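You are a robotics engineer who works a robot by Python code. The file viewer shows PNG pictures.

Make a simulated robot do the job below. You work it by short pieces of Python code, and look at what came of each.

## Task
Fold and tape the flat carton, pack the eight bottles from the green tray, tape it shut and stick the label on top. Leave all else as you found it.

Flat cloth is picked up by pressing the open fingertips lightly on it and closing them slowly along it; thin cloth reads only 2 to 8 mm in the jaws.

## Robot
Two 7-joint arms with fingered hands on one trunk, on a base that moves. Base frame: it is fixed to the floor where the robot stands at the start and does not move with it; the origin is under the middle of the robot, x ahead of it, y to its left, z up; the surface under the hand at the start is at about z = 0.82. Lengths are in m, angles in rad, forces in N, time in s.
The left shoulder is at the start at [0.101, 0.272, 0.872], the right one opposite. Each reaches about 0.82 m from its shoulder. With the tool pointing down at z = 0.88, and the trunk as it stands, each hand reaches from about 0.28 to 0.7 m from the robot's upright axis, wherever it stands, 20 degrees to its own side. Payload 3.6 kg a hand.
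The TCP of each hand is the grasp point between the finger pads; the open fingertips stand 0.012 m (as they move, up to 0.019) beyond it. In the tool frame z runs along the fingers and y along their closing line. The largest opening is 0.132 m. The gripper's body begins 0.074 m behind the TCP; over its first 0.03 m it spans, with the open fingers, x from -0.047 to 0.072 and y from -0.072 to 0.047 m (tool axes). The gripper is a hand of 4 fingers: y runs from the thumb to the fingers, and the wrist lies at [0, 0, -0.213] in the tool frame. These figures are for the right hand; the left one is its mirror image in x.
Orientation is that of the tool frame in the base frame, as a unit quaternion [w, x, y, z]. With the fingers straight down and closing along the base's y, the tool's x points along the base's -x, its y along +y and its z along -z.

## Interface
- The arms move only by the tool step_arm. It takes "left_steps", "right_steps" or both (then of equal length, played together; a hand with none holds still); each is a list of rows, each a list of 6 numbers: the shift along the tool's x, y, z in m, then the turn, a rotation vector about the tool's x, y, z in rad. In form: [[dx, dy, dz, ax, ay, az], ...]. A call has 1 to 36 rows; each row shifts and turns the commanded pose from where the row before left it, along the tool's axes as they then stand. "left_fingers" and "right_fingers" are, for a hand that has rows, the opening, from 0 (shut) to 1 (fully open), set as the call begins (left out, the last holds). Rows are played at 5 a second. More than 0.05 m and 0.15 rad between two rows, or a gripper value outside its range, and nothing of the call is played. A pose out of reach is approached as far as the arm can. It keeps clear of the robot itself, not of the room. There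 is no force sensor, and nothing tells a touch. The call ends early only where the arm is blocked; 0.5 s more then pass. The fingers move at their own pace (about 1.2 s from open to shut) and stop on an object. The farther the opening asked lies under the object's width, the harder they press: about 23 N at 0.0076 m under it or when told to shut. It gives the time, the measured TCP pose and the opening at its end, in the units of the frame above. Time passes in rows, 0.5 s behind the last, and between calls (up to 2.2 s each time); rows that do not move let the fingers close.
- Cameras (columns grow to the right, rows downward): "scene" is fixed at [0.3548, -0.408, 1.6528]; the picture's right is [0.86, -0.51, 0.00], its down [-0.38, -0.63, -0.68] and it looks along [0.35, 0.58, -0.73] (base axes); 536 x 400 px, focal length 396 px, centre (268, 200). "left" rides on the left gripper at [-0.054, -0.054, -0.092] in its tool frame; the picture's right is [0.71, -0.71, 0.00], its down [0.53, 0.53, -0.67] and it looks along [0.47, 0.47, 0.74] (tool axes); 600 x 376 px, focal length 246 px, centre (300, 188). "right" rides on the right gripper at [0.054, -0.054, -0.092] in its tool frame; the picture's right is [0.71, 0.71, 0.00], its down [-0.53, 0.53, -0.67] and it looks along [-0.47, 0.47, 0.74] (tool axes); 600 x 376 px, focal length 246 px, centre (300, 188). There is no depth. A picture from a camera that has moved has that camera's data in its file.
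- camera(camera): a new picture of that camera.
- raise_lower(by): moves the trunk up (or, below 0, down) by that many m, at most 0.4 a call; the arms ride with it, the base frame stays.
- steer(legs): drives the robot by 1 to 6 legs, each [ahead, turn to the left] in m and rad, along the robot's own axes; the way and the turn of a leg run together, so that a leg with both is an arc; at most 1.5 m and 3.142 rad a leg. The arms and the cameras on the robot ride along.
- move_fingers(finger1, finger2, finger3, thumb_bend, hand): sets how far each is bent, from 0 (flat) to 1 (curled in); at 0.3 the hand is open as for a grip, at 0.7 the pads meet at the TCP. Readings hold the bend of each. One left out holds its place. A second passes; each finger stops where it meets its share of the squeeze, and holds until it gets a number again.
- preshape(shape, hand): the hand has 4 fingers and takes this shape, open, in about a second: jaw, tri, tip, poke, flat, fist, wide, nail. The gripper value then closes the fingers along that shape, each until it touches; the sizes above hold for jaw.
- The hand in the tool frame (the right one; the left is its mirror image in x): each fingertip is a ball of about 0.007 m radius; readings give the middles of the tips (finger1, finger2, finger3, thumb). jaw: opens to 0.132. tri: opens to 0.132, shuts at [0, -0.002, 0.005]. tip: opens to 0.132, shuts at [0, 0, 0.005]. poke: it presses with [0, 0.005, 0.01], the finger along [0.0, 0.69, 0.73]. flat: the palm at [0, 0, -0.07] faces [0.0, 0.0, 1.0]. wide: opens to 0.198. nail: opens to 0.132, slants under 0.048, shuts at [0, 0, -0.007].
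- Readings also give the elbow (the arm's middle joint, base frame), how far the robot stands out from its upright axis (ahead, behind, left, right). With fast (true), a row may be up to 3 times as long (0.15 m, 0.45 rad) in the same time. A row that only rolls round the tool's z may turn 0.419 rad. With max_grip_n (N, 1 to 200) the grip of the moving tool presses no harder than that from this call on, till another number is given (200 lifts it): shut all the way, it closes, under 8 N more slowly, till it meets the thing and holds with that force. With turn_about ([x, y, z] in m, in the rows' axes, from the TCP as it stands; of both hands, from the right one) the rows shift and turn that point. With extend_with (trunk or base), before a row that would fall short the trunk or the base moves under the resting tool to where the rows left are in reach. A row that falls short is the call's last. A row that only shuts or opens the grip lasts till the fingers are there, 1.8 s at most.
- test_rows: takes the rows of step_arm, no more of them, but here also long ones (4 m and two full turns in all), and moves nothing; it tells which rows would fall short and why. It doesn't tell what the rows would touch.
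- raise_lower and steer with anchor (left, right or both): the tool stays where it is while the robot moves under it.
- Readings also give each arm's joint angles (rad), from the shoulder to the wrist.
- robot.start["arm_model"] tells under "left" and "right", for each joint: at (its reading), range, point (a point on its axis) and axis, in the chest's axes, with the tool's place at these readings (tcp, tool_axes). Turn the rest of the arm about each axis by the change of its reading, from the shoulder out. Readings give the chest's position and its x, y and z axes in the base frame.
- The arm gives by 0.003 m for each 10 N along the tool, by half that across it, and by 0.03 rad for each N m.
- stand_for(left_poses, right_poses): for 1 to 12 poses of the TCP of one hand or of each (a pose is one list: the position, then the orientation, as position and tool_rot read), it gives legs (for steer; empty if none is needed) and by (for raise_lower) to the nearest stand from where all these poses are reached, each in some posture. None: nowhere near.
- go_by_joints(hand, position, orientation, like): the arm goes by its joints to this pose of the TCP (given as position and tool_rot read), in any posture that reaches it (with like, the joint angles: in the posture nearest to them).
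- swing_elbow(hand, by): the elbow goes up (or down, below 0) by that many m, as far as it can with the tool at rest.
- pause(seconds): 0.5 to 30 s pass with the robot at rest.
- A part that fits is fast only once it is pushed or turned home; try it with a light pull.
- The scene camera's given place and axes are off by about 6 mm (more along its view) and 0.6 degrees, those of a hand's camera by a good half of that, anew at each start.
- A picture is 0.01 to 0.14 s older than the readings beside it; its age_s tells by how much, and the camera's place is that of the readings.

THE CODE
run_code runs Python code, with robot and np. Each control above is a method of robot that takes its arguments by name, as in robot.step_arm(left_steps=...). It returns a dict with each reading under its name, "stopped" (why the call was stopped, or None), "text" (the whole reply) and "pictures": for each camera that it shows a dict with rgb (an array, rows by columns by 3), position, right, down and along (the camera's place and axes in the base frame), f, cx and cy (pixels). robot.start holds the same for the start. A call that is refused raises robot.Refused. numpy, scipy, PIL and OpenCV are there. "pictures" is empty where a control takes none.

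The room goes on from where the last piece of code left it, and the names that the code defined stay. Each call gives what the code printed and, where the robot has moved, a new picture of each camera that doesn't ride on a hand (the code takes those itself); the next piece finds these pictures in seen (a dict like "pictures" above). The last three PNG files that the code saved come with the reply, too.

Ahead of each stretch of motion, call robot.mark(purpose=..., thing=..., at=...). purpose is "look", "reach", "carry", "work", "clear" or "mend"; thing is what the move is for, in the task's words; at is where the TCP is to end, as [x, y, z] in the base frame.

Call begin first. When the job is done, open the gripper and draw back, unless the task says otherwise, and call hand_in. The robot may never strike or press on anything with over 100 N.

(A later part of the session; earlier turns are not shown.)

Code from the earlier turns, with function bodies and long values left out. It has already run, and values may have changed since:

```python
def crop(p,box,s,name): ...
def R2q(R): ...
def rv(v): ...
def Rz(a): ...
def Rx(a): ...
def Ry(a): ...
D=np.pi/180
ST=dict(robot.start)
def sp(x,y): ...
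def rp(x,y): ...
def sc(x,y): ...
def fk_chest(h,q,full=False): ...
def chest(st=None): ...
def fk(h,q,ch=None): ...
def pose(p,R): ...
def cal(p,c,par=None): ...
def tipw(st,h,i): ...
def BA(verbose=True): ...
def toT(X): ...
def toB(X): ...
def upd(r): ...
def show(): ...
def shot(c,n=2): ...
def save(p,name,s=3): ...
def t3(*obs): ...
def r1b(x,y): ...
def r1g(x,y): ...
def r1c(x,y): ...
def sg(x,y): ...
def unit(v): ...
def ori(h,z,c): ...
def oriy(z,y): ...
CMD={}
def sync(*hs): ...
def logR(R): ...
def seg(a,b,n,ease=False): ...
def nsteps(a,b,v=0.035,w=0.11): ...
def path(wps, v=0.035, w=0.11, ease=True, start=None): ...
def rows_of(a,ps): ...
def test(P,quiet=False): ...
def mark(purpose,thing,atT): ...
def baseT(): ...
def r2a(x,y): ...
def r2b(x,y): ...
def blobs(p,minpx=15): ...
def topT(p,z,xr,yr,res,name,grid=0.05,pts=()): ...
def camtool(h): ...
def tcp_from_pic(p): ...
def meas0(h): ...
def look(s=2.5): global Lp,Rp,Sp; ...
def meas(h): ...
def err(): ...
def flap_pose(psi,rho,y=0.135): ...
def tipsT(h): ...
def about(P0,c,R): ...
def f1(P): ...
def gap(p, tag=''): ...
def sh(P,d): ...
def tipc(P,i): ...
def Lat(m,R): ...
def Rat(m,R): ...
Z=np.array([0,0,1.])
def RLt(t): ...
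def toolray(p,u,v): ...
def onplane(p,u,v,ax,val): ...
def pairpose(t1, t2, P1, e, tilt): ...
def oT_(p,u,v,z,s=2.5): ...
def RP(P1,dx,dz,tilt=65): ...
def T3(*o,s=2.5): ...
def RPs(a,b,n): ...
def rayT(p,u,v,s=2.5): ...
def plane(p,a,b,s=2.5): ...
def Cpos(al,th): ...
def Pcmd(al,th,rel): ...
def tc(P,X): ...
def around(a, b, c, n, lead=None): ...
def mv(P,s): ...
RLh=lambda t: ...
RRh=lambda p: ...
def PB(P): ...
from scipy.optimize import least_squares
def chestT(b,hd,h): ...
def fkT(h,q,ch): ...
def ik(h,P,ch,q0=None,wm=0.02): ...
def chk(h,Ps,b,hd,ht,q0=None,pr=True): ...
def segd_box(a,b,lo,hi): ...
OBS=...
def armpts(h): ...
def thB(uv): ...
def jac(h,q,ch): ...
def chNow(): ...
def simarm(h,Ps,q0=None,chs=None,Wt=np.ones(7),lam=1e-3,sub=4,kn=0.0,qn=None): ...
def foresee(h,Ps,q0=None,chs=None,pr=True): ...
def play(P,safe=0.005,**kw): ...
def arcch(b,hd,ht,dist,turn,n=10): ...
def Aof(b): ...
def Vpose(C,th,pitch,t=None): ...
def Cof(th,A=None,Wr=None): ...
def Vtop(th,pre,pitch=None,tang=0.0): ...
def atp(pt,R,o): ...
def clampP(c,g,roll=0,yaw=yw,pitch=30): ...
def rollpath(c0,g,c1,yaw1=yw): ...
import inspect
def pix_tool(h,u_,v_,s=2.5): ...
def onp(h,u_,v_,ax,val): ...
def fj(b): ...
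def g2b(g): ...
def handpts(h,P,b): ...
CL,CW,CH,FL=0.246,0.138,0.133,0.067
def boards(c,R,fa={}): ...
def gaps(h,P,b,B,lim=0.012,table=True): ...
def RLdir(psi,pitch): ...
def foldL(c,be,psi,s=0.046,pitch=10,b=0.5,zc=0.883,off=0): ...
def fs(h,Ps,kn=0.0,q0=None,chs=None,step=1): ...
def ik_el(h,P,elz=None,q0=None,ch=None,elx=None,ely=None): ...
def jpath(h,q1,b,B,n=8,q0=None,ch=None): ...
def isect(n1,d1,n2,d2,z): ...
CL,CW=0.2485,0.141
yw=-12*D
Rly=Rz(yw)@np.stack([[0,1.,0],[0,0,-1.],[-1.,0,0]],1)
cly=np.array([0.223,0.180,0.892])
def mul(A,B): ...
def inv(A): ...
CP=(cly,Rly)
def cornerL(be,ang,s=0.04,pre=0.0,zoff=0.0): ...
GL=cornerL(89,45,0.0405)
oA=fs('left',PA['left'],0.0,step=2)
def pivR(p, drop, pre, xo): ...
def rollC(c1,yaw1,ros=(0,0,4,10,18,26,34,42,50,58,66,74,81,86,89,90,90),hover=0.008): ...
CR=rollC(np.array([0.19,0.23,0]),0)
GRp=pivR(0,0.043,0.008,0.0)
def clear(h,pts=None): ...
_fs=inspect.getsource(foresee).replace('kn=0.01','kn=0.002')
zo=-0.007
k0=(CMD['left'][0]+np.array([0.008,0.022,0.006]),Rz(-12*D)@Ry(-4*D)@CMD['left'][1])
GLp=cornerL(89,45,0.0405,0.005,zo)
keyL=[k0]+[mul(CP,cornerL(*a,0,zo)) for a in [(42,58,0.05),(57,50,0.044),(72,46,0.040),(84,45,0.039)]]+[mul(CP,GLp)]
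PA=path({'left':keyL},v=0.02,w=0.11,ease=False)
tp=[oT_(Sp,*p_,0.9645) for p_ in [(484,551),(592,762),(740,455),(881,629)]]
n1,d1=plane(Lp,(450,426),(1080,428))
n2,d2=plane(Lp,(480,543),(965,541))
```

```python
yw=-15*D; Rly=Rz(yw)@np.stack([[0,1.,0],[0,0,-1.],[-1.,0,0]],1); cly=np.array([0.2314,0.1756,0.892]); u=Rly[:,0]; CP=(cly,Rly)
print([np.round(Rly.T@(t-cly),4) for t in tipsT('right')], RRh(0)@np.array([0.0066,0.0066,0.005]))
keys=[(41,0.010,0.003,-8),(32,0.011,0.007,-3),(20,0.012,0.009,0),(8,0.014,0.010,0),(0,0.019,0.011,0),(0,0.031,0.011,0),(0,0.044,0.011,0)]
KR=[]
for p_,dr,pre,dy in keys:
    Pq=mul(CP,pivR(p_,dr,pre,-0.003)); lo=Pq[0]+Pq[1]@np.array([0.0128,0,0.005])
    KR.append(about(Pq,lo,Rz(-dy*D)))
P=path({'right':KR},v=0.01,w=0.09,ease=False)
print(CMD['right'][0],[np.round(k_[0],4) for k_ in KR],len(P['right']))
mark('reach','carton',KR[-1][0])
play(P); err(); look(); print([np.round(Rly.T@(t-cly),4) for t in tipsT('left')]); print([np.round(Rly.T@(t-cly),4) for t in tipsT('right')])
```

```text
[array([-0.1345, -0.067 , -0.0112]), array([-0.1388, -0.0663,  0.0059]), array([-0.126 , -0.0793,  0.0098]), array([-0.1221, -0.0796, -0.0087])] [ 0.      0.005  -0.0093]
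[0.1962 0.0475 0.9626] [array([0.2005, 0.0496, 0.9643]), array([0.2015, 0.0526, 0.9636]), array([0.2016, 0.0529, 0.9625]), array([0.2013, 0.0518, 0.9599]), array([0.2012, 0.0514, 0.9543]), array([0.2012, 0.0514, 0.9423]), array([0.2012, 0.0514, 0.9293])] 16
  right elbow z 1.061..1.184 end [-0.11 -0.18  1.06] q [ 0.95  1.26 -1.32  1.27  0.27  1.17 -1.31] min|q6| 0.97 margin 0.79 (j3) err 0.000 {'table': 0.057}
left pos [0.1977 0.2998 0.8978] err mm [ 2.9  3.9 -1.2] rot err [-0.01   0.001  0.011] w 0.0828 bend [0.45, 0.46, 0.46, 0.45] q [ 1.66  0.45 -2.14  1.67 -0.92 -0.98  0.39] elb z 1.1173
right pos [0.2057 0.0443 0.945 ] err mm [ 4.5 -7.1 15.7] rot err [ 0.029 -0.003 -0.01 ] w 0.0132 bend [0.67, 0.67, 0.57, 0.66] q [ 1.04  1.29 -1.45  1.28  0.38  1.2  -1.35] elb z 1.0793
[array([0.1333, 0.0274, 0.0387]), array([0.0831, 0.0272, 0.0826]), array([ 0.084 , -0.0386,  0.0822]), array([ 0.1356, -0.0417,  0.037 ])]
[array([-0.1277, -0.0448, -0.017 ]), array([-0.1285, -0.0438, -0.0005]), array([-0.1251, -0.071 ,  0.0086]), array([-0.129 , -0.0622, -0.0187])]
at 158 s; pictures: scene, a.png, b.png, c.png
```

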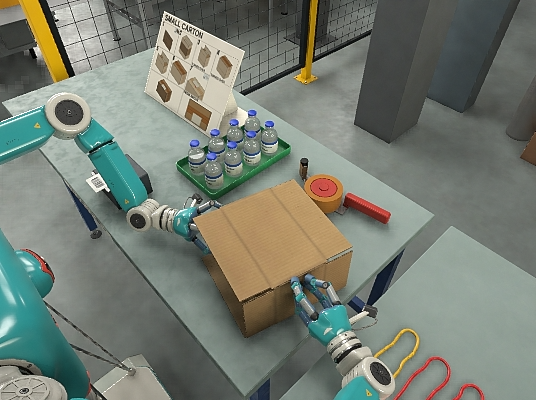

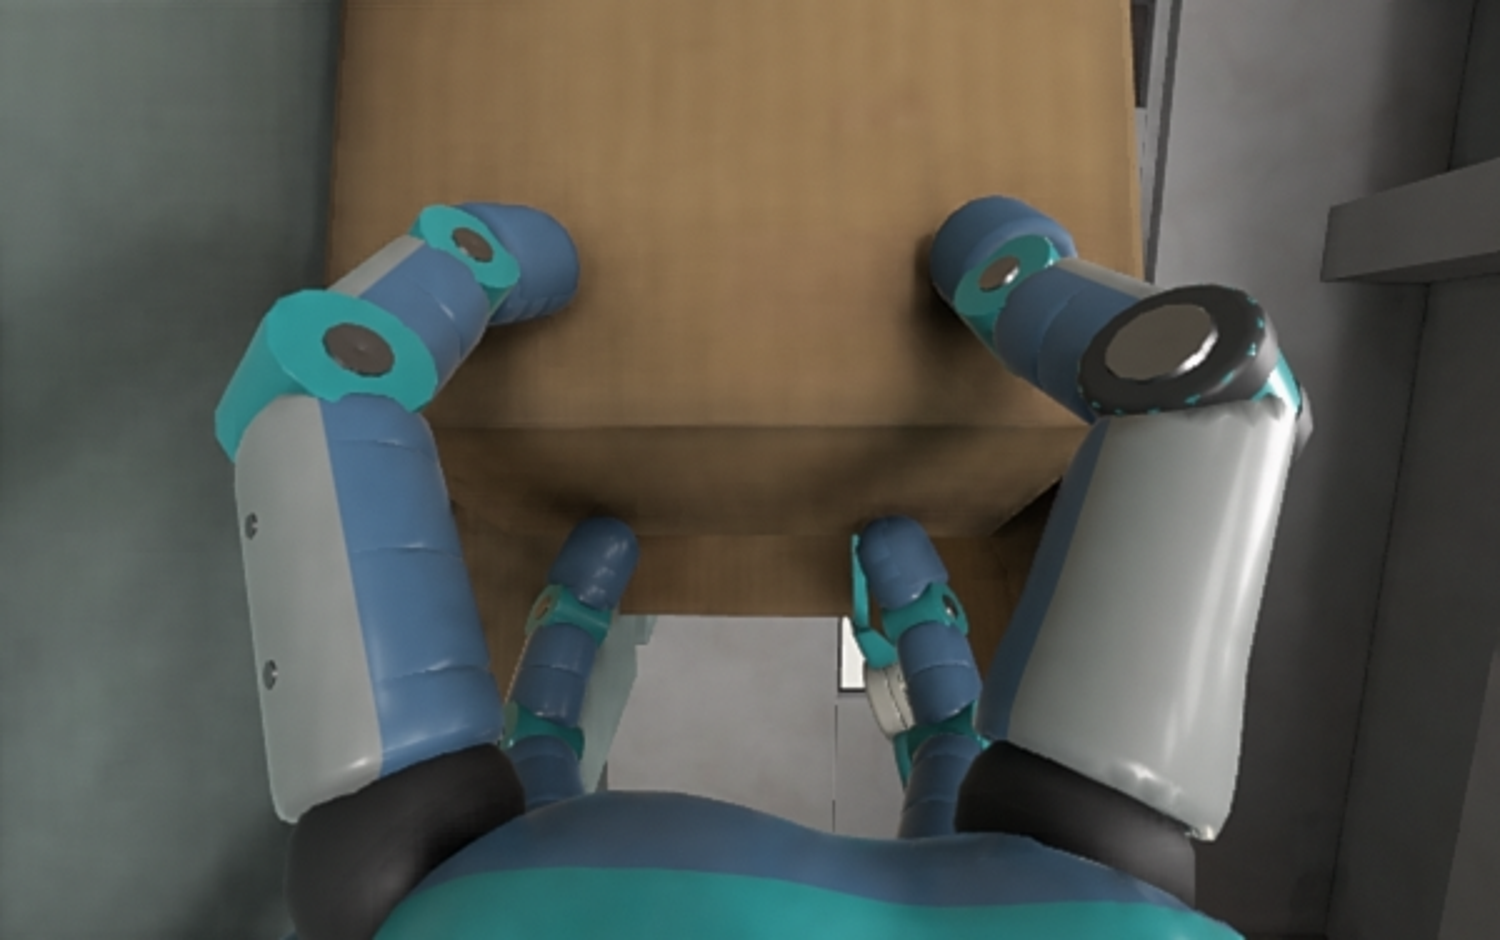

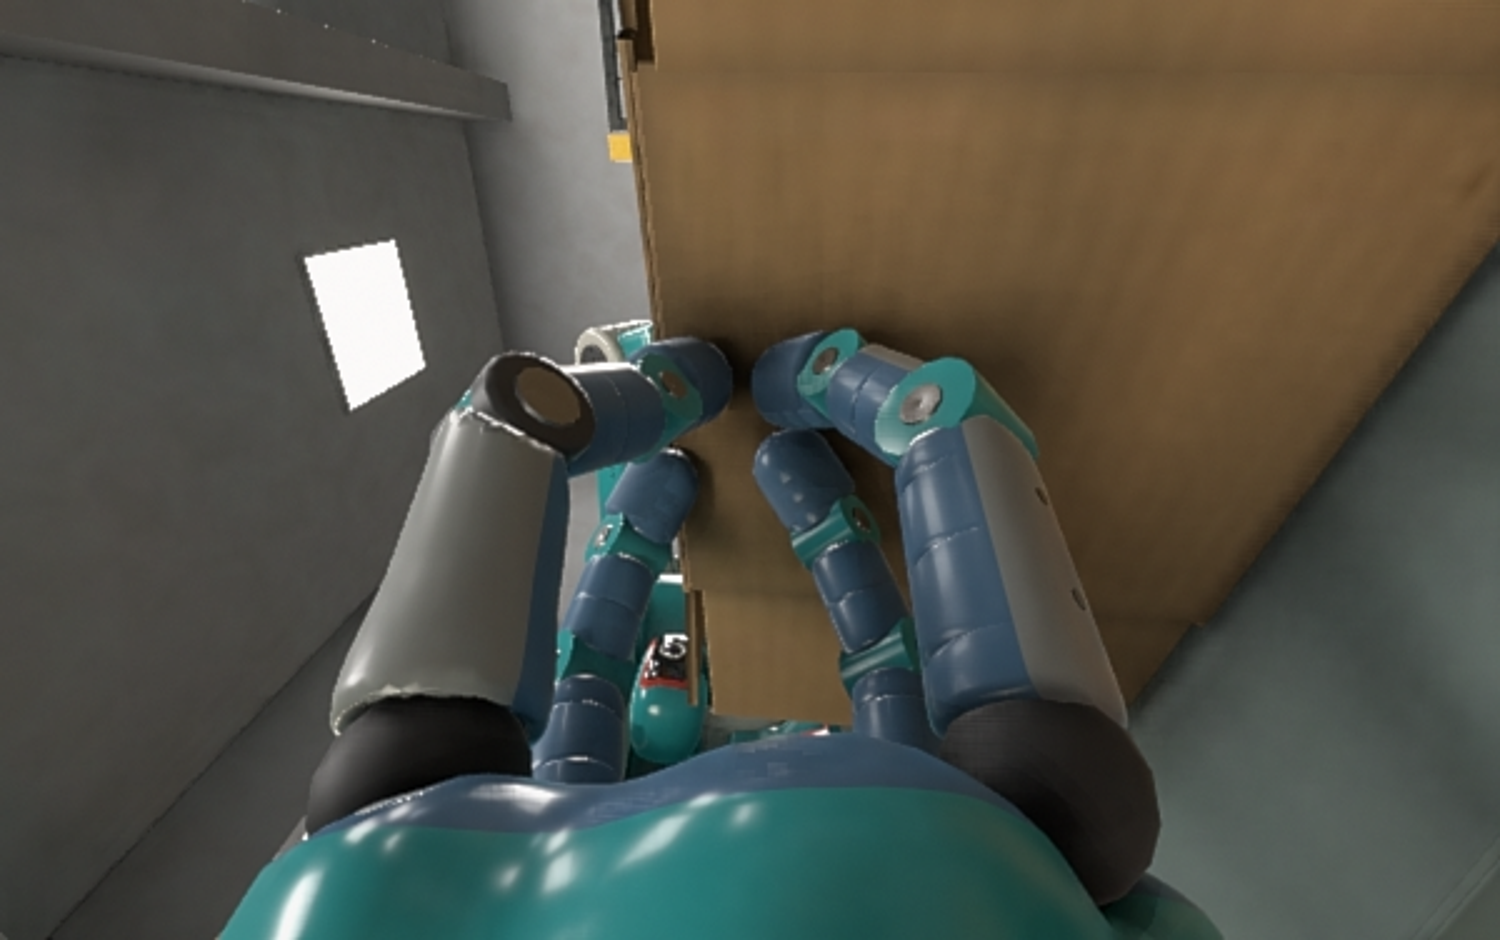

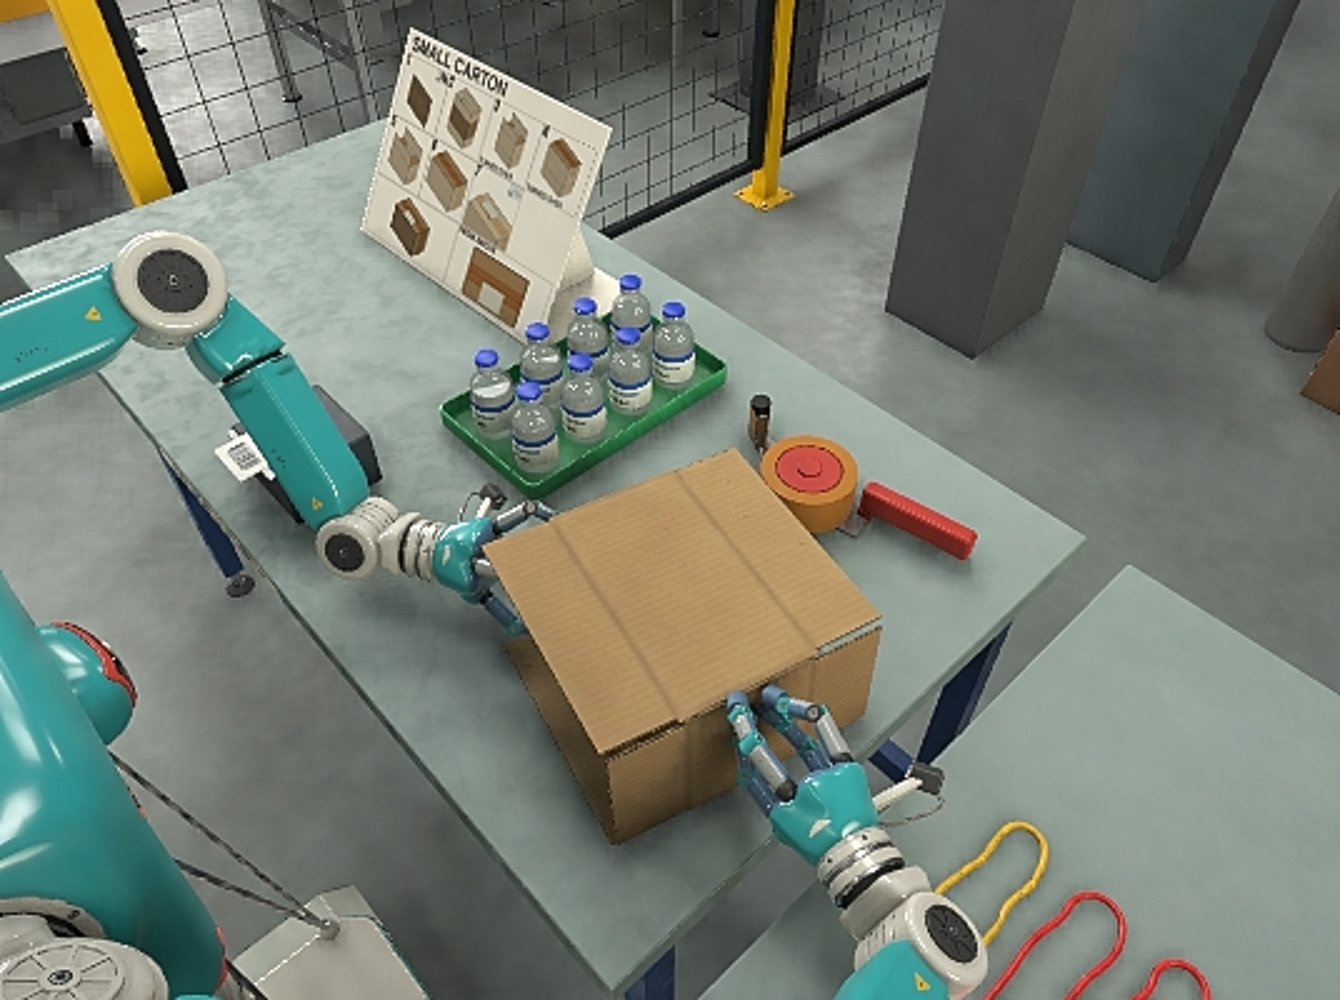

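```python
print('top',[np.round(oT_(Sp,*p_,0.9645),4) for p_ in [(483,546),(598,754),(736,448),(881,617)]],'bot',oT_(Sp,615,843,0.8215),oT_(Sp,507,648,0.8235))
cly=cly+0.002*u; CP=(cly,Rly)
mR=meas('right'); GRw=(mR[0]+0.0055*u+np.array([0,0,-0.002]),mul(CP,pivR(0,0,0,0))[1])
GRp=mul(inv(CP),GRw); GLp=mul(inv(CP),CMD['left'])
CR=rollC(np.array([0.19,0.23,0]),0,ros=(0,0,3,8,15,22,29,36,43,50,57,64,71,78,84,88,90,90))
PL=[CMD['left']]+[mul(c_,GLp) for c_ in CR]; PR=[GRw]+[mul(c_,GRp) for c_ in CR]
foresee('left',PL); foresee('right',PR); test({'left':PL,'right':PR})
mark('carry','carton',PL[-1][0])
play({'left':PL[:7],'right':PR[:7]}); err(); look()
```

```text
top [array([0.1355, 0.3305, 0.9645]), array([0.0785, 0.0996, 0.9645]), array([0.3965, 0.2656, 0.9645]), array([0.3397, 0.0353, 0.9645])] bot [0.0799 0.0891 0.8215] [0.1312 0.3154 0.8235]
  left elbow z 1.117..1.327 end [-0.02  0.64  1.3 ] q [ 2.24  0.55 -2.25  1.35  0.21  0.75  0.97] min|q6| 0.04 margin 0.31 (j3) err 0.000 {'stand': 0.052, 'table': 0.027}
  right elbow z 1.065..1.104 end [-0.03 -0.1   1.06] q [ 1.25  0.97 -1.62  0.82  0.32  1.52  0.35] min|q6| 1.17 margin 0.48 (j6) err 0.000 {}
19 rows; every row is in reach
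left fingertips at the last pose, as now bent (base frame): [[0.542, 0.211, 1.001], [0.552, 0.162, 1.046], [0.617, 0.176, 1.046], [0.61, 0.227, 1.0]]
right fingertips at the last pose, as now bent (base frame): [[0.66, -0.022, 0.943], [0.659, -0.023, 0.961], [0.685, -0.013, 0.97], [0.677, -0.019, 0.943]]
  left elbow z 1.117..1.227 end [0.02 0.69 1.23] q [ 1.96  0.64 -2.04  1.93 -0.43 -0.62  0.39] min|q6| 0.62 margin 0.43 (j3) err 0.000 {'stand': 0.052, 'table': 0.027}
  right elbow z 1.078..1.099 end [-0.09 -0.16  1.1 ] q [ 1.19  1.27 -1.48  1.21  0.32  1.24 -0.82] min|q6| 1.17 margin 0.76 (j6) err 0.000 {}
left pos [0.1869 0.309  0.9783] err mm [ 2.6  4.4 -2. ] rot err [ 0.002 -0.     0.009] w 0.0828 bend [0.44, 0.46, 0.46, 0.45] q [ 1.98  0.63 -2.09  1.93 -0.46 -0.64  0.45] elb z 1.2371
right pos [0.2216 0.0526 0.9922] err mm [-1.6 -5.  -0.6] rot err [-0.003 -0.001 -0.004] w 0.0122 bend [0.67, 0.67, 0.67, 0.66] q [ 1.2   1.28 -1.52  1.22  0.34  1.25 -0.84] elb z 1.1074
at 160 s; pictures: scene, a.png, b.png, c.png
```

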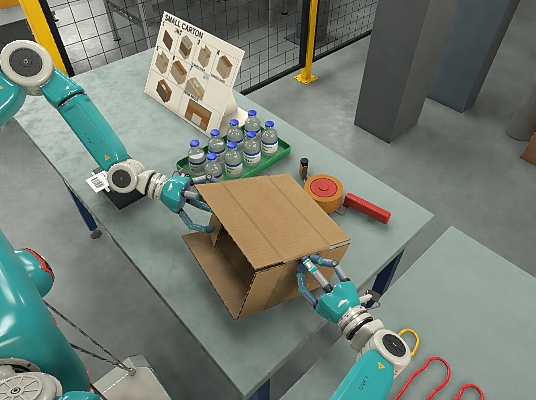

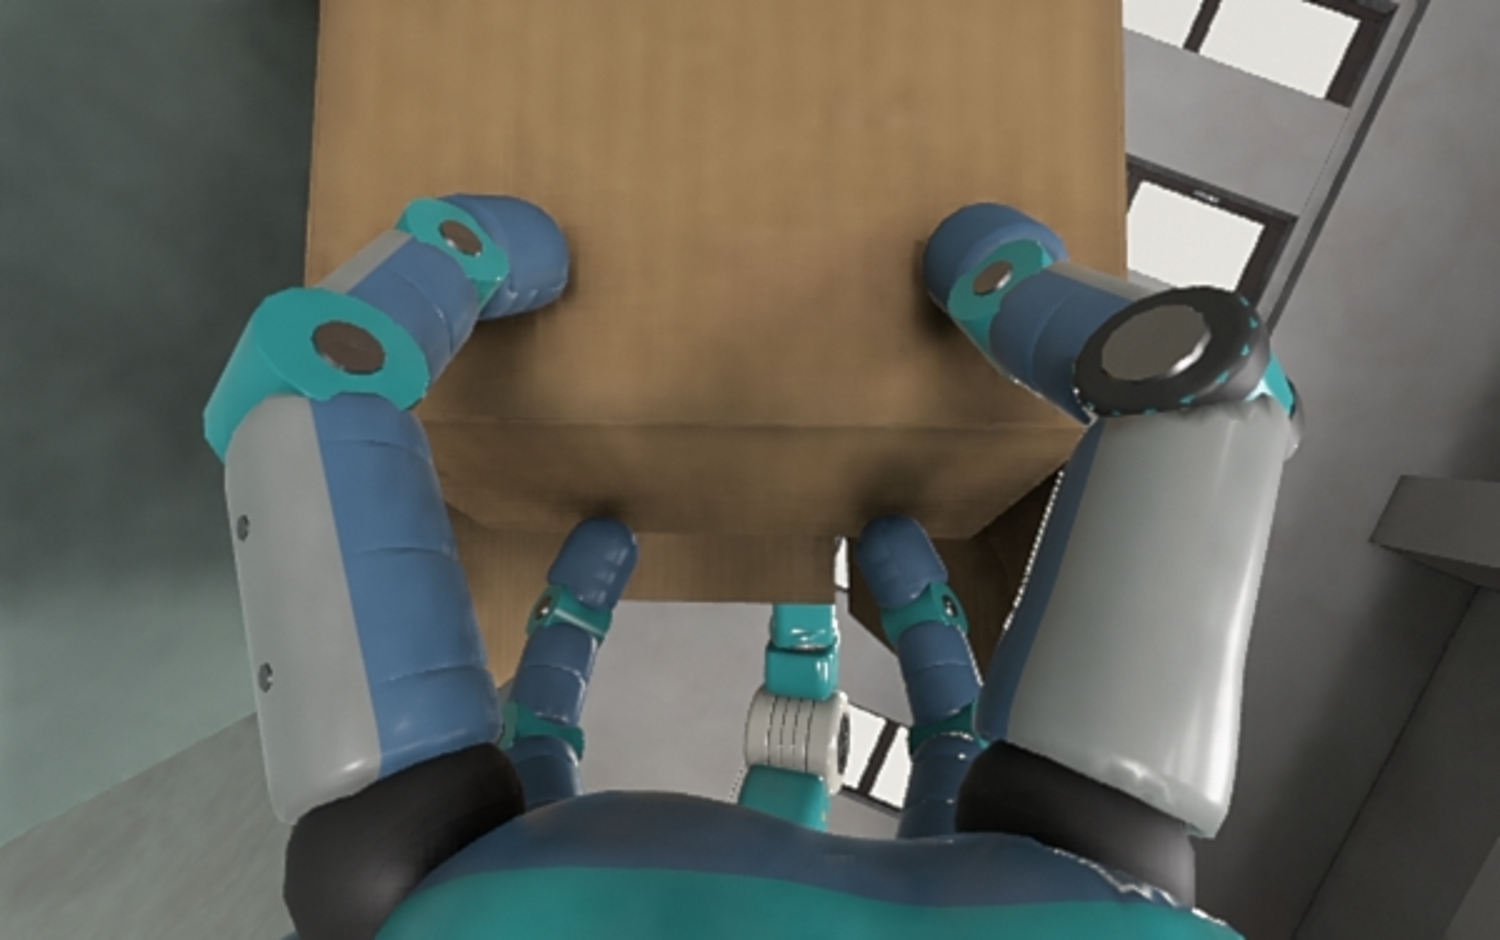

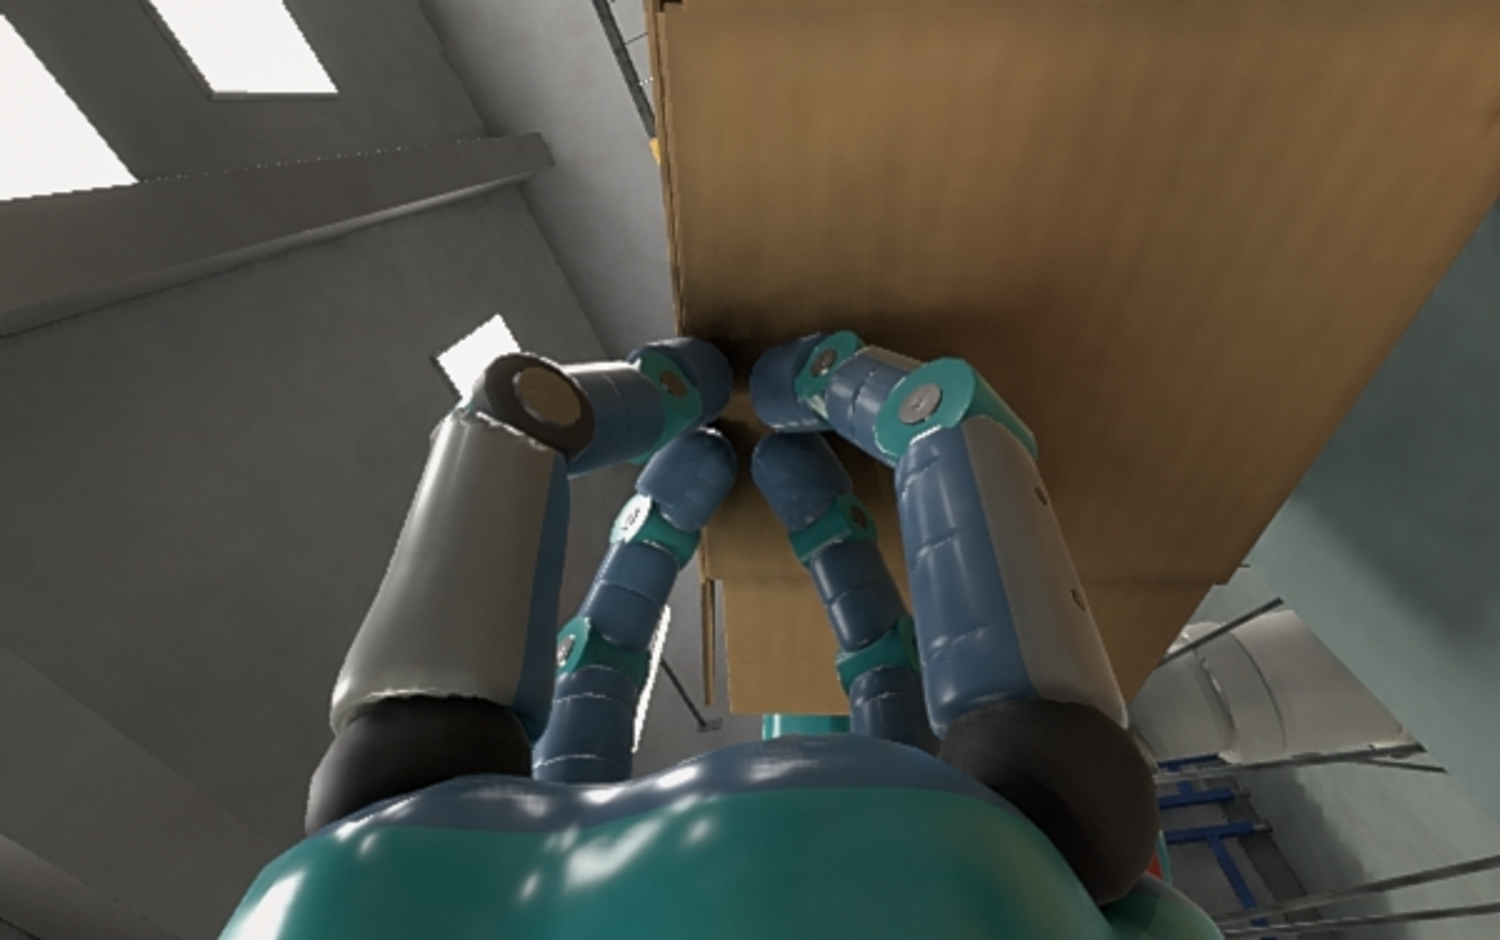

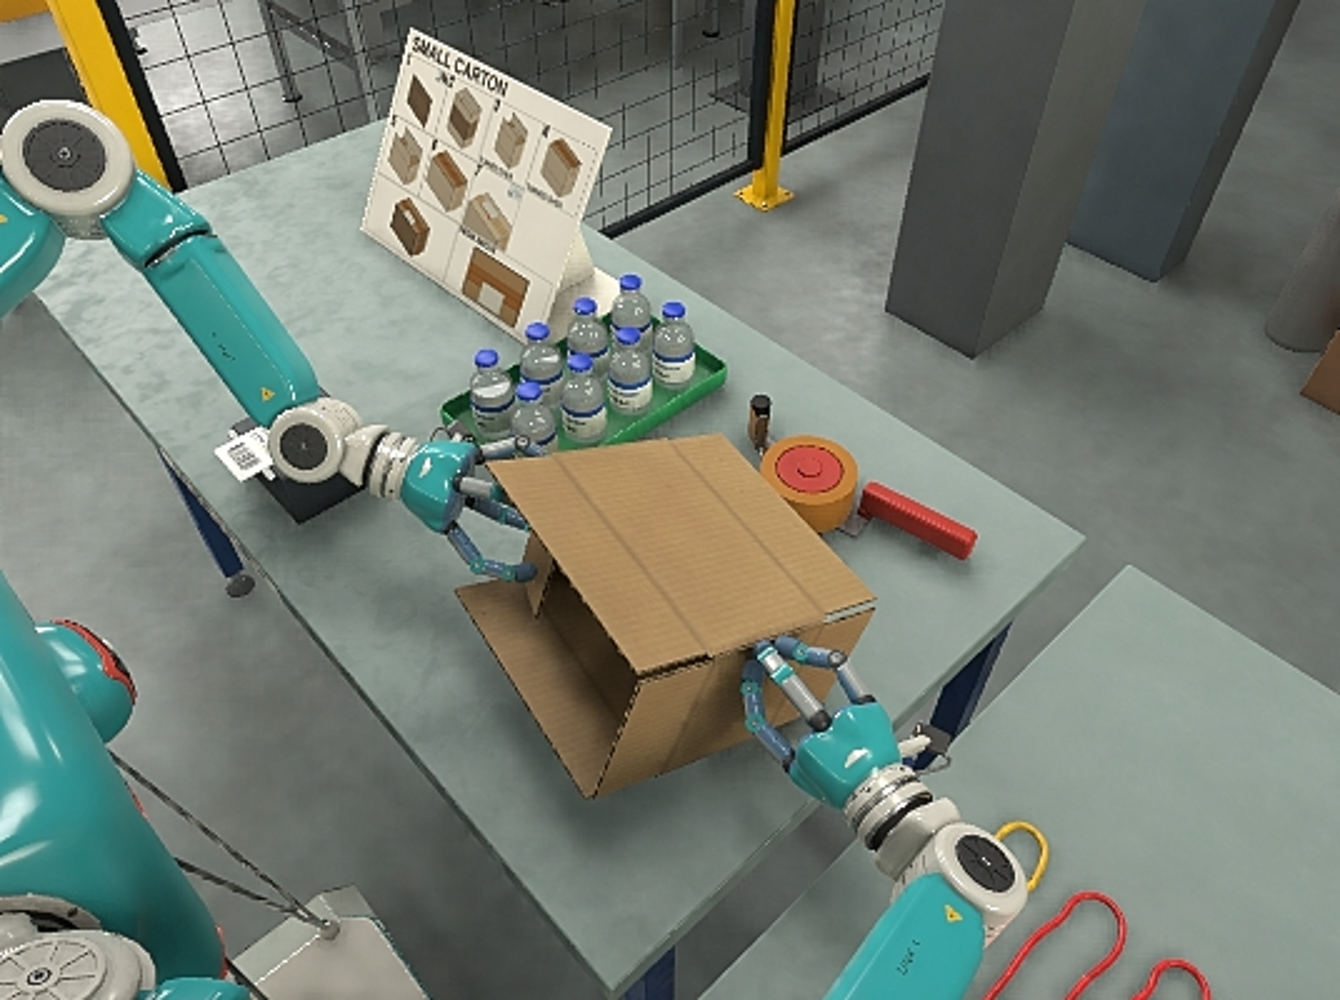

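```python
play({'left':PL[7:],'right':PR[7:]}); err(); look()
```

```text
left elbow z 1.262..1.327 end [-0.01  0.64  1.3 ] q [ 2.22  0.57 -2.21  1.36  0.16  0.74  1.  ] min|q6| 0.05 margin 0.35 (j3) err 0.000 {}
  right elbow z 1.069..1.109 end [-0.02 -0.1   1.07] q [ 1.26  0.96 -1.65  0.82  0.34  1.53  0.34] min|q6| 1.27 margin 0.48 (j6) err 0.000 {}
left pos [0.2008 0.339  1.0327] err mm [3.8 4.3 4.6] rot err [ 0.009 -0.015  0.006] w 0.0835 bend [0.44, 0.46, 0.45, 0.45] q [ 2.22  0.58 -2.21  1.36  0.13  0.74  1.02] elb z 1.2969
right pos [0.2419 0.0934 0.954 ] err mm [ 0.9 -6.6  1.6] rot err [ 0.004 -0.    -0.005] w 0.0127 bend [0.67, 0.66, 0.66, 0.66] q [ 1.3   0.96 -1.76  0.8   0.43  1.56  0.31] elb z 1.0799
at 163 s; pictures: scene, a.png, b.png, c.png
```

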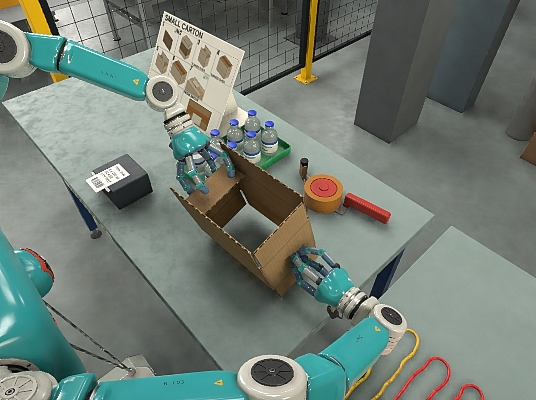

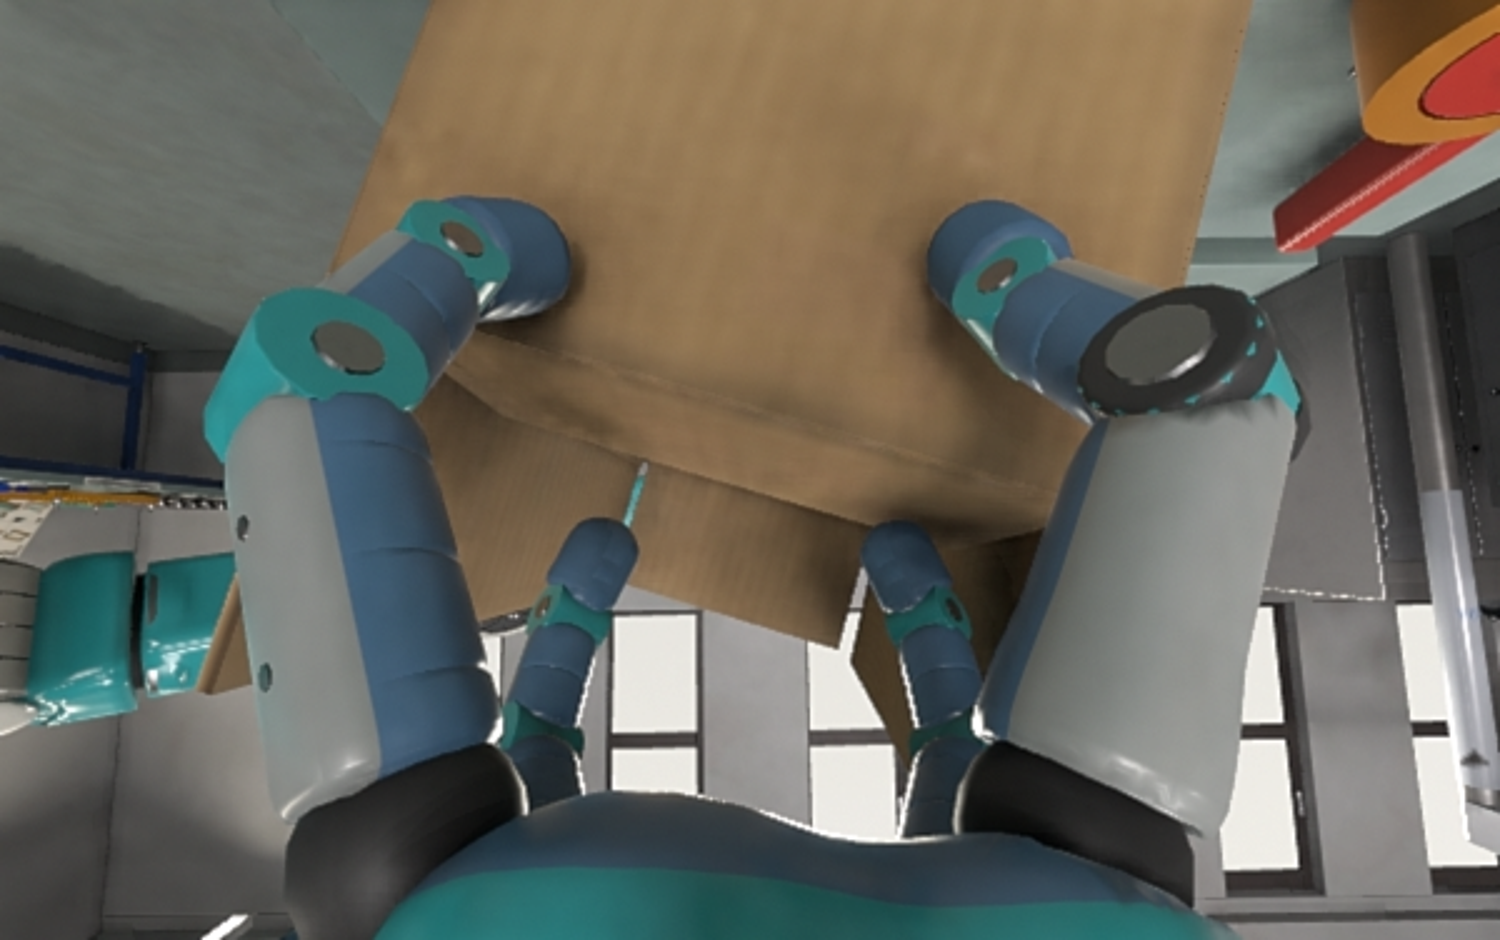

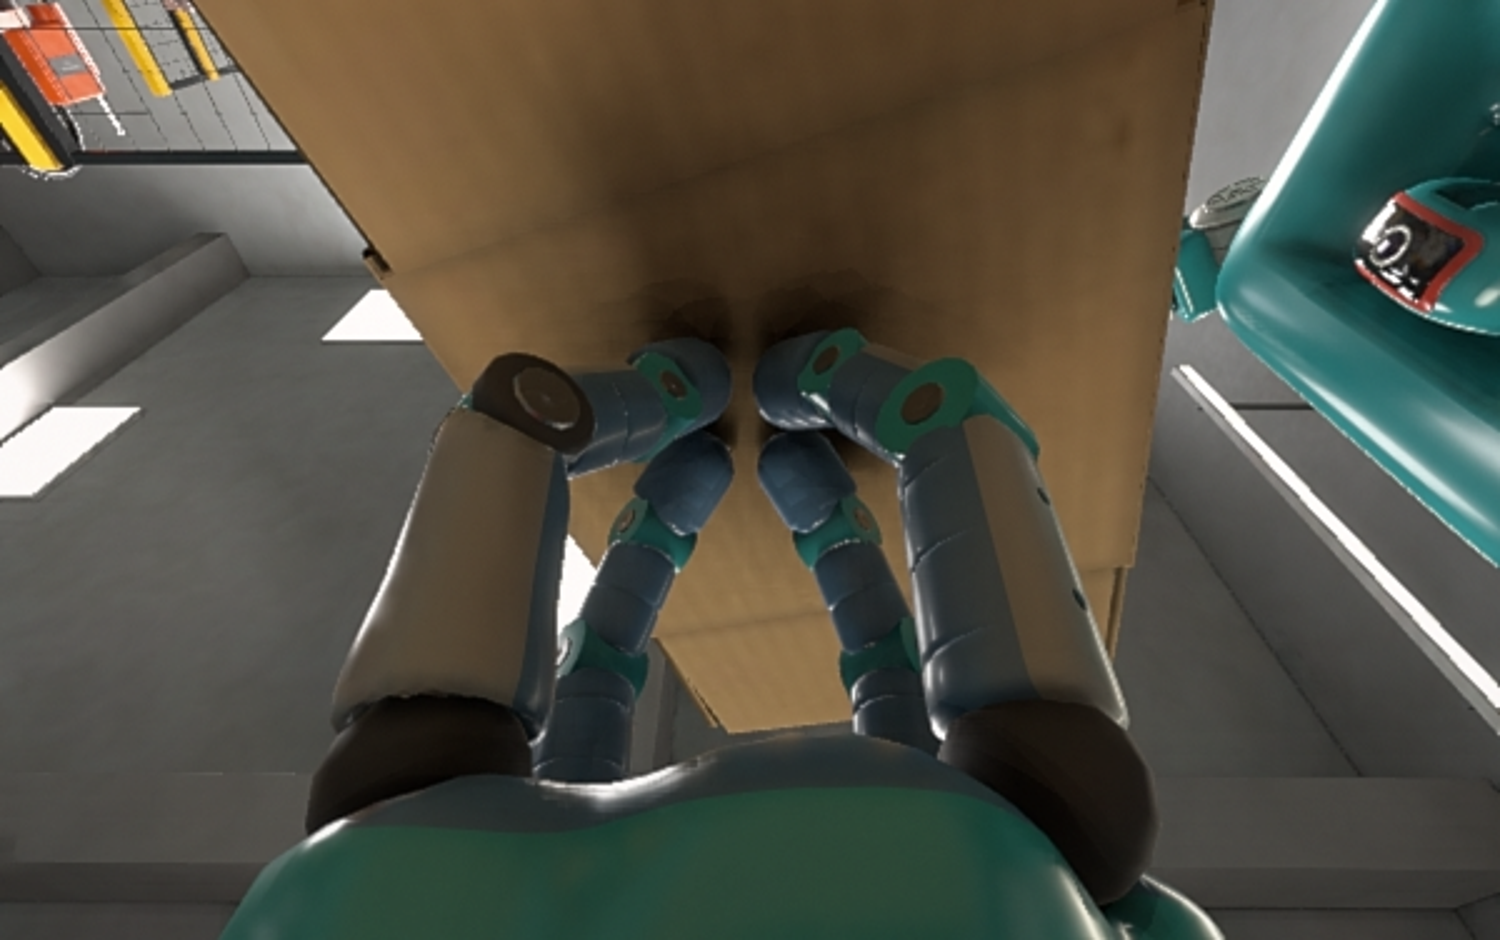

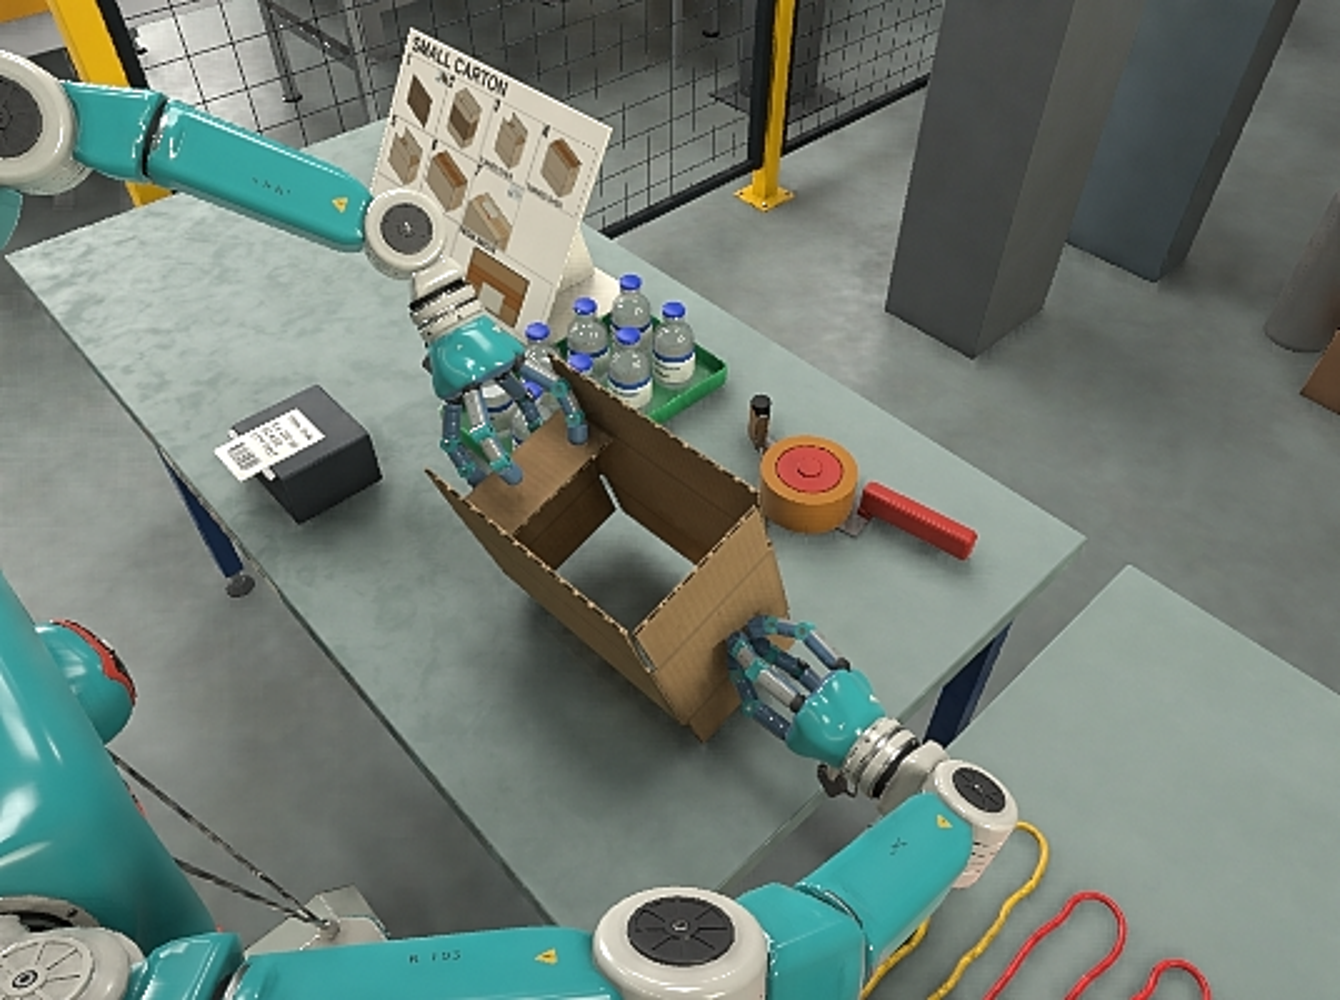

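```python
crop(Sp,(160,130,340,310),7,'a.png'); print(tipsT('left'),tipsT('right'))
```

```text
[[0.166  0.3625 1.0052]
 [0.1674 0.311  1.0502]
 [0.2348 0.3099 1.0524]
 [0.2373 0.3624 1.006 ]] [[0.2336 0.0991 0.9462]
 [0.232  0.098  0.9641]
 [0.2514 0.0987 0.9633]
 [0.2511 0.0982 0.9446]]
at 163 s; pictures: a.png
```

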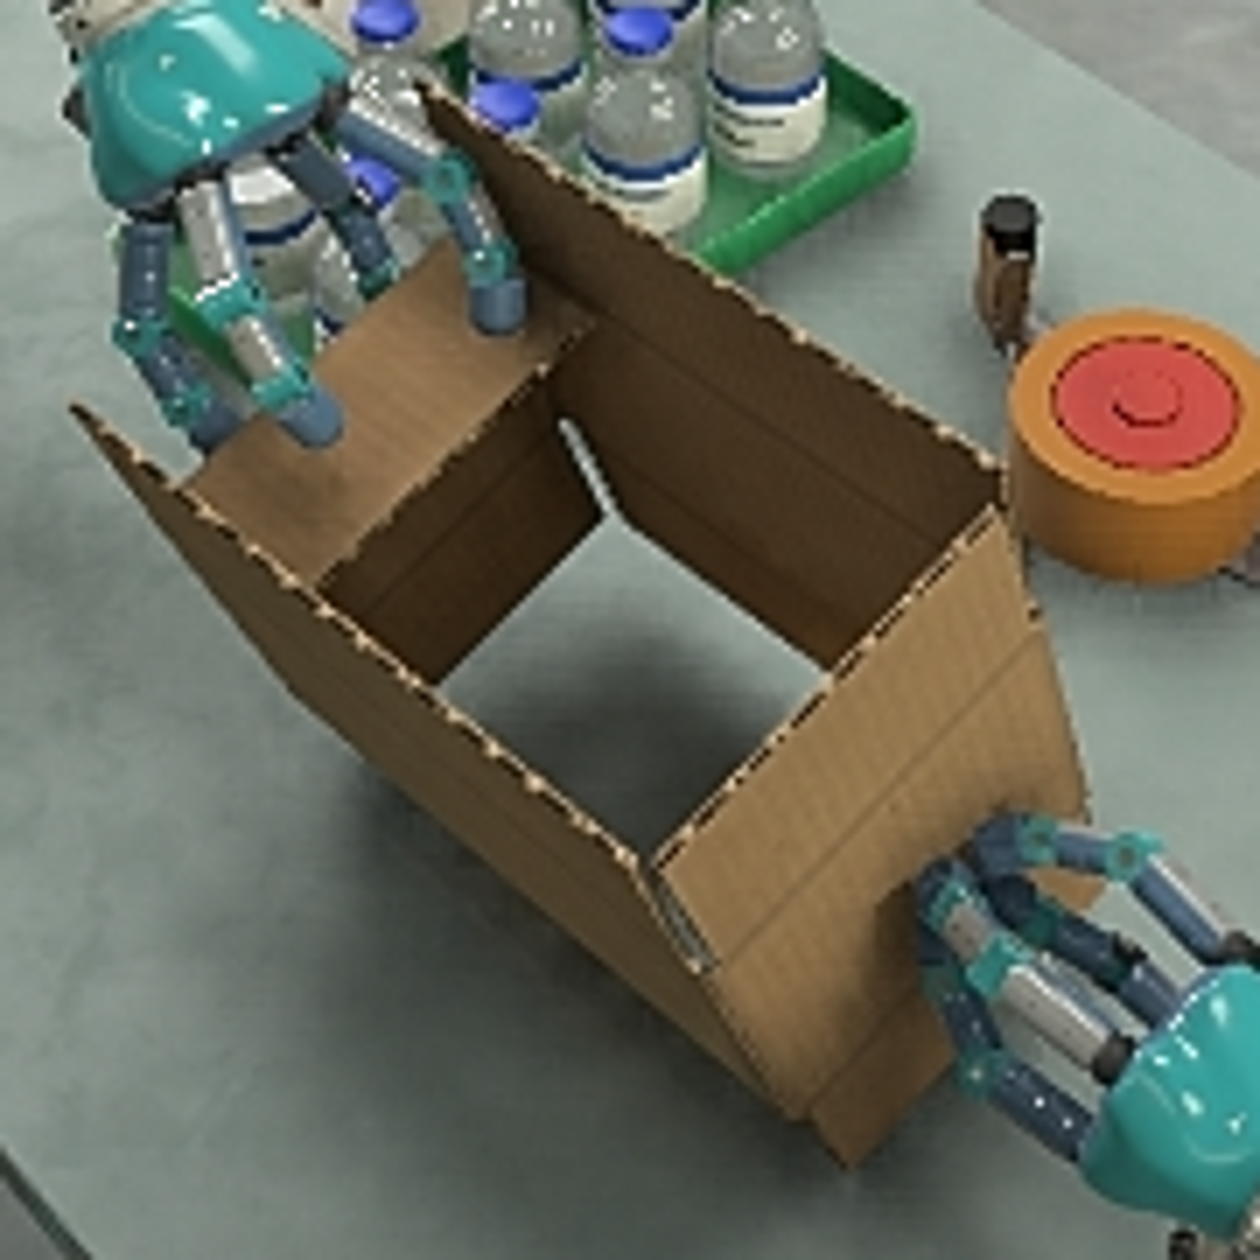

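```python
def lm(name,sh_,fa,dim=None):
    # name: ('c',e,sx,sy) wall corner at hinge; ('L',e,sx,sy) long flap tip corner; ('S',e,sx,sy) short flap tip corner
    k,e,sx,sy=name; L_,W_,H_,F_=dim or (CL,CW,CH,FL); en='b' if e>0 else 't'
    X=np.array([1.,0,0]); Y=np.array([np.sin(sh_*D),np.cos(sh_*D),0]); nX=np.array([np.cos(sh_*D),-np.sin(sh_*D),0]); nY=np.array([0,1.,0])
    if k=='c': return sx*X*(L_/2+0.001)+sy*Y*(W_/2)+e*Z*(H_/2-0.002)
    if k=='L':
        a=fa.get(en+'Y'+'+-'[sy<0],0)*D; return sx*X*(L_/2-0.004)+sy*Y*W_/2+e*Z*H_/2+F_*(e*Z*np.cos(a)-sy*nY*np.sin(a))
    if k=='S':
        a=fa.get(en+'X'+'+-'[sx<0],0)*D; return sx*X*L_/2+sy*Y*(W_/2-0.005)+e*Z*(H_/2-0.0035)+F_*(e*Z*np.cos(a)-sx*nX*np.sin(a))
def projT(p,X):
    d=toB(X)-np.array(p['position']); return np.array([p['cx']+p['f']*(d@p['right'])/(d@p['along']),p['cy']+p['f']*(d@p['down'])/(d@p['along'])])
def fitc(obs,c0,R0_,free=(),fa0={},sh0=0,fixsh=False,flat=False,pr=True):
    def un(x):
        R=(Rz(x[5]) if flat else rv(x[3:6]))@R0_; fa=dict(fa0); fa.update({k:x[7+i] for i,k in enumerate(free)}); return x[:3],R,(sh0 if fixsh else x[6]),fa
    def f(x):
        c,R,s_,fa=un(x); return np.concatenate([(projT(p,c+R@lm(n,s_,fa))-np.array(uv))*(1 if p['cam']=='scene' else 0.4) for p,n,uv in obs]+[1e-3*x[3:7]])
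    s=least_squares(f,np.concatenate([c0,np.zeros(3),[sh0],[fa0.get(k,0) for k in free]]),loss='soft_l1'); c,R,s_,fa=un(s.x)
    if pr: print('c',np.round(c,4),'X',np.round(R[:,0],3),'Z',np.round(R[:,2],3),'yaw %.1f'%np.degrees(np.arctan2(-R[0,0],R[1,0])),'shear %.1f'%s_,{k:round(float(v),1) for k,v in fa.items()},'\nres',np.round(f(s.x)[:-4].reshape(-1,2),1).tolist())
    return c,R,s_,fa
cp=lambda x,y,b=(160,130),s=7: (b[0]+x/s,b[1]+y/s); n25=lambda x,y:(x/2.5,y/2.5)
obs=[(Sp,('L',1,1,1),cp(70,405)),(Sp,('L',1,-1,1),cp(640,862)),(Sp,('L',1,1,-1),cp(415,80)),(Sp,('L',1,-1,-1),cp(1003,468)),(Sp,('S',1,-1,1),cp(655,868)),(Sp,('S',1,-1,-1),cp(995,505)),
(Sp,('c',1,-1,1),cp(708,970)),(Sp,('c',1,-1,-1),cp(1040,622)),(Sp,('c',-1,-1,1),cp(803,1115)),(Sp,('S',-1,-1,1),cp(848,1168)),(Sp,('L',-1,1,-1),cp(628,525)),(Sp,('c',-1,1,-1),cp(565,420)),(Sp,('S',-1,1,-1),cp(605,518)),(Sp,('S',1,1,-1),cp(597,320)),(Sp,('L',-1,1,1),cp(295,695)),
(Rp,('c',-1,-1,-1),n25(378,275)),(Rp,('c',-1,-1,1),n25(1208,2)),(Rp,('c',1,-1,-1),n25(653,637)),(Rp,('c',1,-1,1),n25(1132,567))]
Rup=np.stack([[0,1.,0],[-1.,0,0],[0,0,1.]],1)
c_,R_,s_,fa=fitc(obs,np.array([0.19,0.23,0.96]),Rup,('bX+','tY+','tY-'),{'bX+':75})
for n in [('L',-1,1,1),('L',-1,-1,1),('L',-1,1,-1),('L',-1,-1,-1),('S',-1,1,1),('S',-1,-1,1),('S',-1,1,-1),('S',-1,-1,-1)]: print(n,np.round(c_+R_@lm(n,s_,fa),4))
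print([np.round(R_.T@(t-c_),4) for t in tipsT('left')]); print([np.round(R_.T@(t-c_),4) for t in tipsT('right')])
```

```text
c [0.2194 0.2325 0.9675] X [-0.051  0.999 -0.013] Z [-0.297 -0.003  0.955] yaw 2.9 shear 0.9 {'bX+': 91.4, 'tY+': 30.2, 'tY-': 1.5} 
res [[-0.9, -1.4], [-1.4, -0.4], [-1.6, 0.1], [-0.9, 0.7], [0.5, -1.3], [0.4, -0.7], [-0.3, -0.1], [0.5, -2.4], [-0.4, 0.5], [-0.1, -0.1], [-1.2, -1.2], [0.1, -1.0], [-0.1, -0.7], [-0.7, 0.3], [17.6, 0.6], [-2.6, 0.4], [2.6, -1.4], [-1.2, 1.5], [-0.2, 1.8]]
('L', -1, 1, 1) [0.215  0.3522 0.8362]
('L', -1, -1, 1) [0.2273 0.112  0.8393]
('L', -1, 1, -1) [0.3184 0.3555 0.8589]
('L', -1, -1, -1) [0.3308 0.1153 0.862 ]
('S', -1, 1, 1) [0.1891 0.3546 0.8223]
('S', -1, -1, 1) [0.2018 0.1064 0.8255]
('S', -1, 1, -1) [0.3141 0.3594 0.8612]
('S', -1, -1, -1) [0.3268 0.1112 0.8644]
[array([0.132 , 0.0329, 0.0515]), array([0.0799, 0.0209, 0.0942]), array([ 0.0754, -0.0439,  0.0763]), array([ 0.1283, -0.0354,  0.0311])]
[array([-0.1337, -0.0003, -0.0242]), array([-0.1349, -0.0039, -0.0066]), array([-0.1352, -0.0223, -0.0131]), array([-0.1354, -0.0164, -0.0309])]
at 163 s; pictures: none, as the robot has not moved
```

```python
CP=(c_,R_); GLp=mul(inv(CP),CMD['left']); GRp=mul(inv(CP),CMD['right'])
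C1=(c_+np.array([-0.002,0,0.011]),R_); C2=(np.array([0.195,0.23,0.974]),Rup); C3=(np.array([0.19,0.23,0.9585]),Rup)
CR=seg(CP,C1,2,False)+seg(C1,C2,5,False)+seg(C2,C3,3,True)
PL=[mul(c,GLp) for c in CR]; PR=[mul(c,GRp) for c in CR]
mark('mend','carton',PL[-1][0])
play({'left':PL,'right':PR}); err(); look(); crop(Sp,(160,130,340,310),7,'c.png')
```

```text
left elbow z 1.248..1.300 end [0.01 0.63 1.25] q [ 2.06  0.47 -2.13  1.04  0.13  1.14  1.17] min|q6| 0.74 margin 0.37 (j3) err 0.000 {}
  right elbow z 1.080..1.100 end [-0.06 -0.14  1.09] q [ 1.25  1.14 -1.73  1.17  0.41  1.35  0.49] min|q6| 1.35 margin 0.48 (j6) err 0.000 {}
left pos [0.1945 0.3383 1.0253] err mm [2.5 5.9 2.6] rot err [ 0.009 -0.017  0.003] w 0.0832 bend [0.43, 0.46, 0.46, 0.45] q [ 2.1   0.48 -2.18  1.06  0.17  1.13  1.14] elb z 1.2567
right pos [0.2005 0.0907 0.9383] err mm [ 1.3 -6.1  0.3] rot err [ 0.003  0.003 -0.003] w 0.0121 bend [0.65, 0.64, 0.67, 0.66] q [ 1.31  1.14 -1.85  1.16  0.49  1.39  0.45] elb z 1.1015
at 166 s; pictures: scene, a.png, b.png, c.png
```

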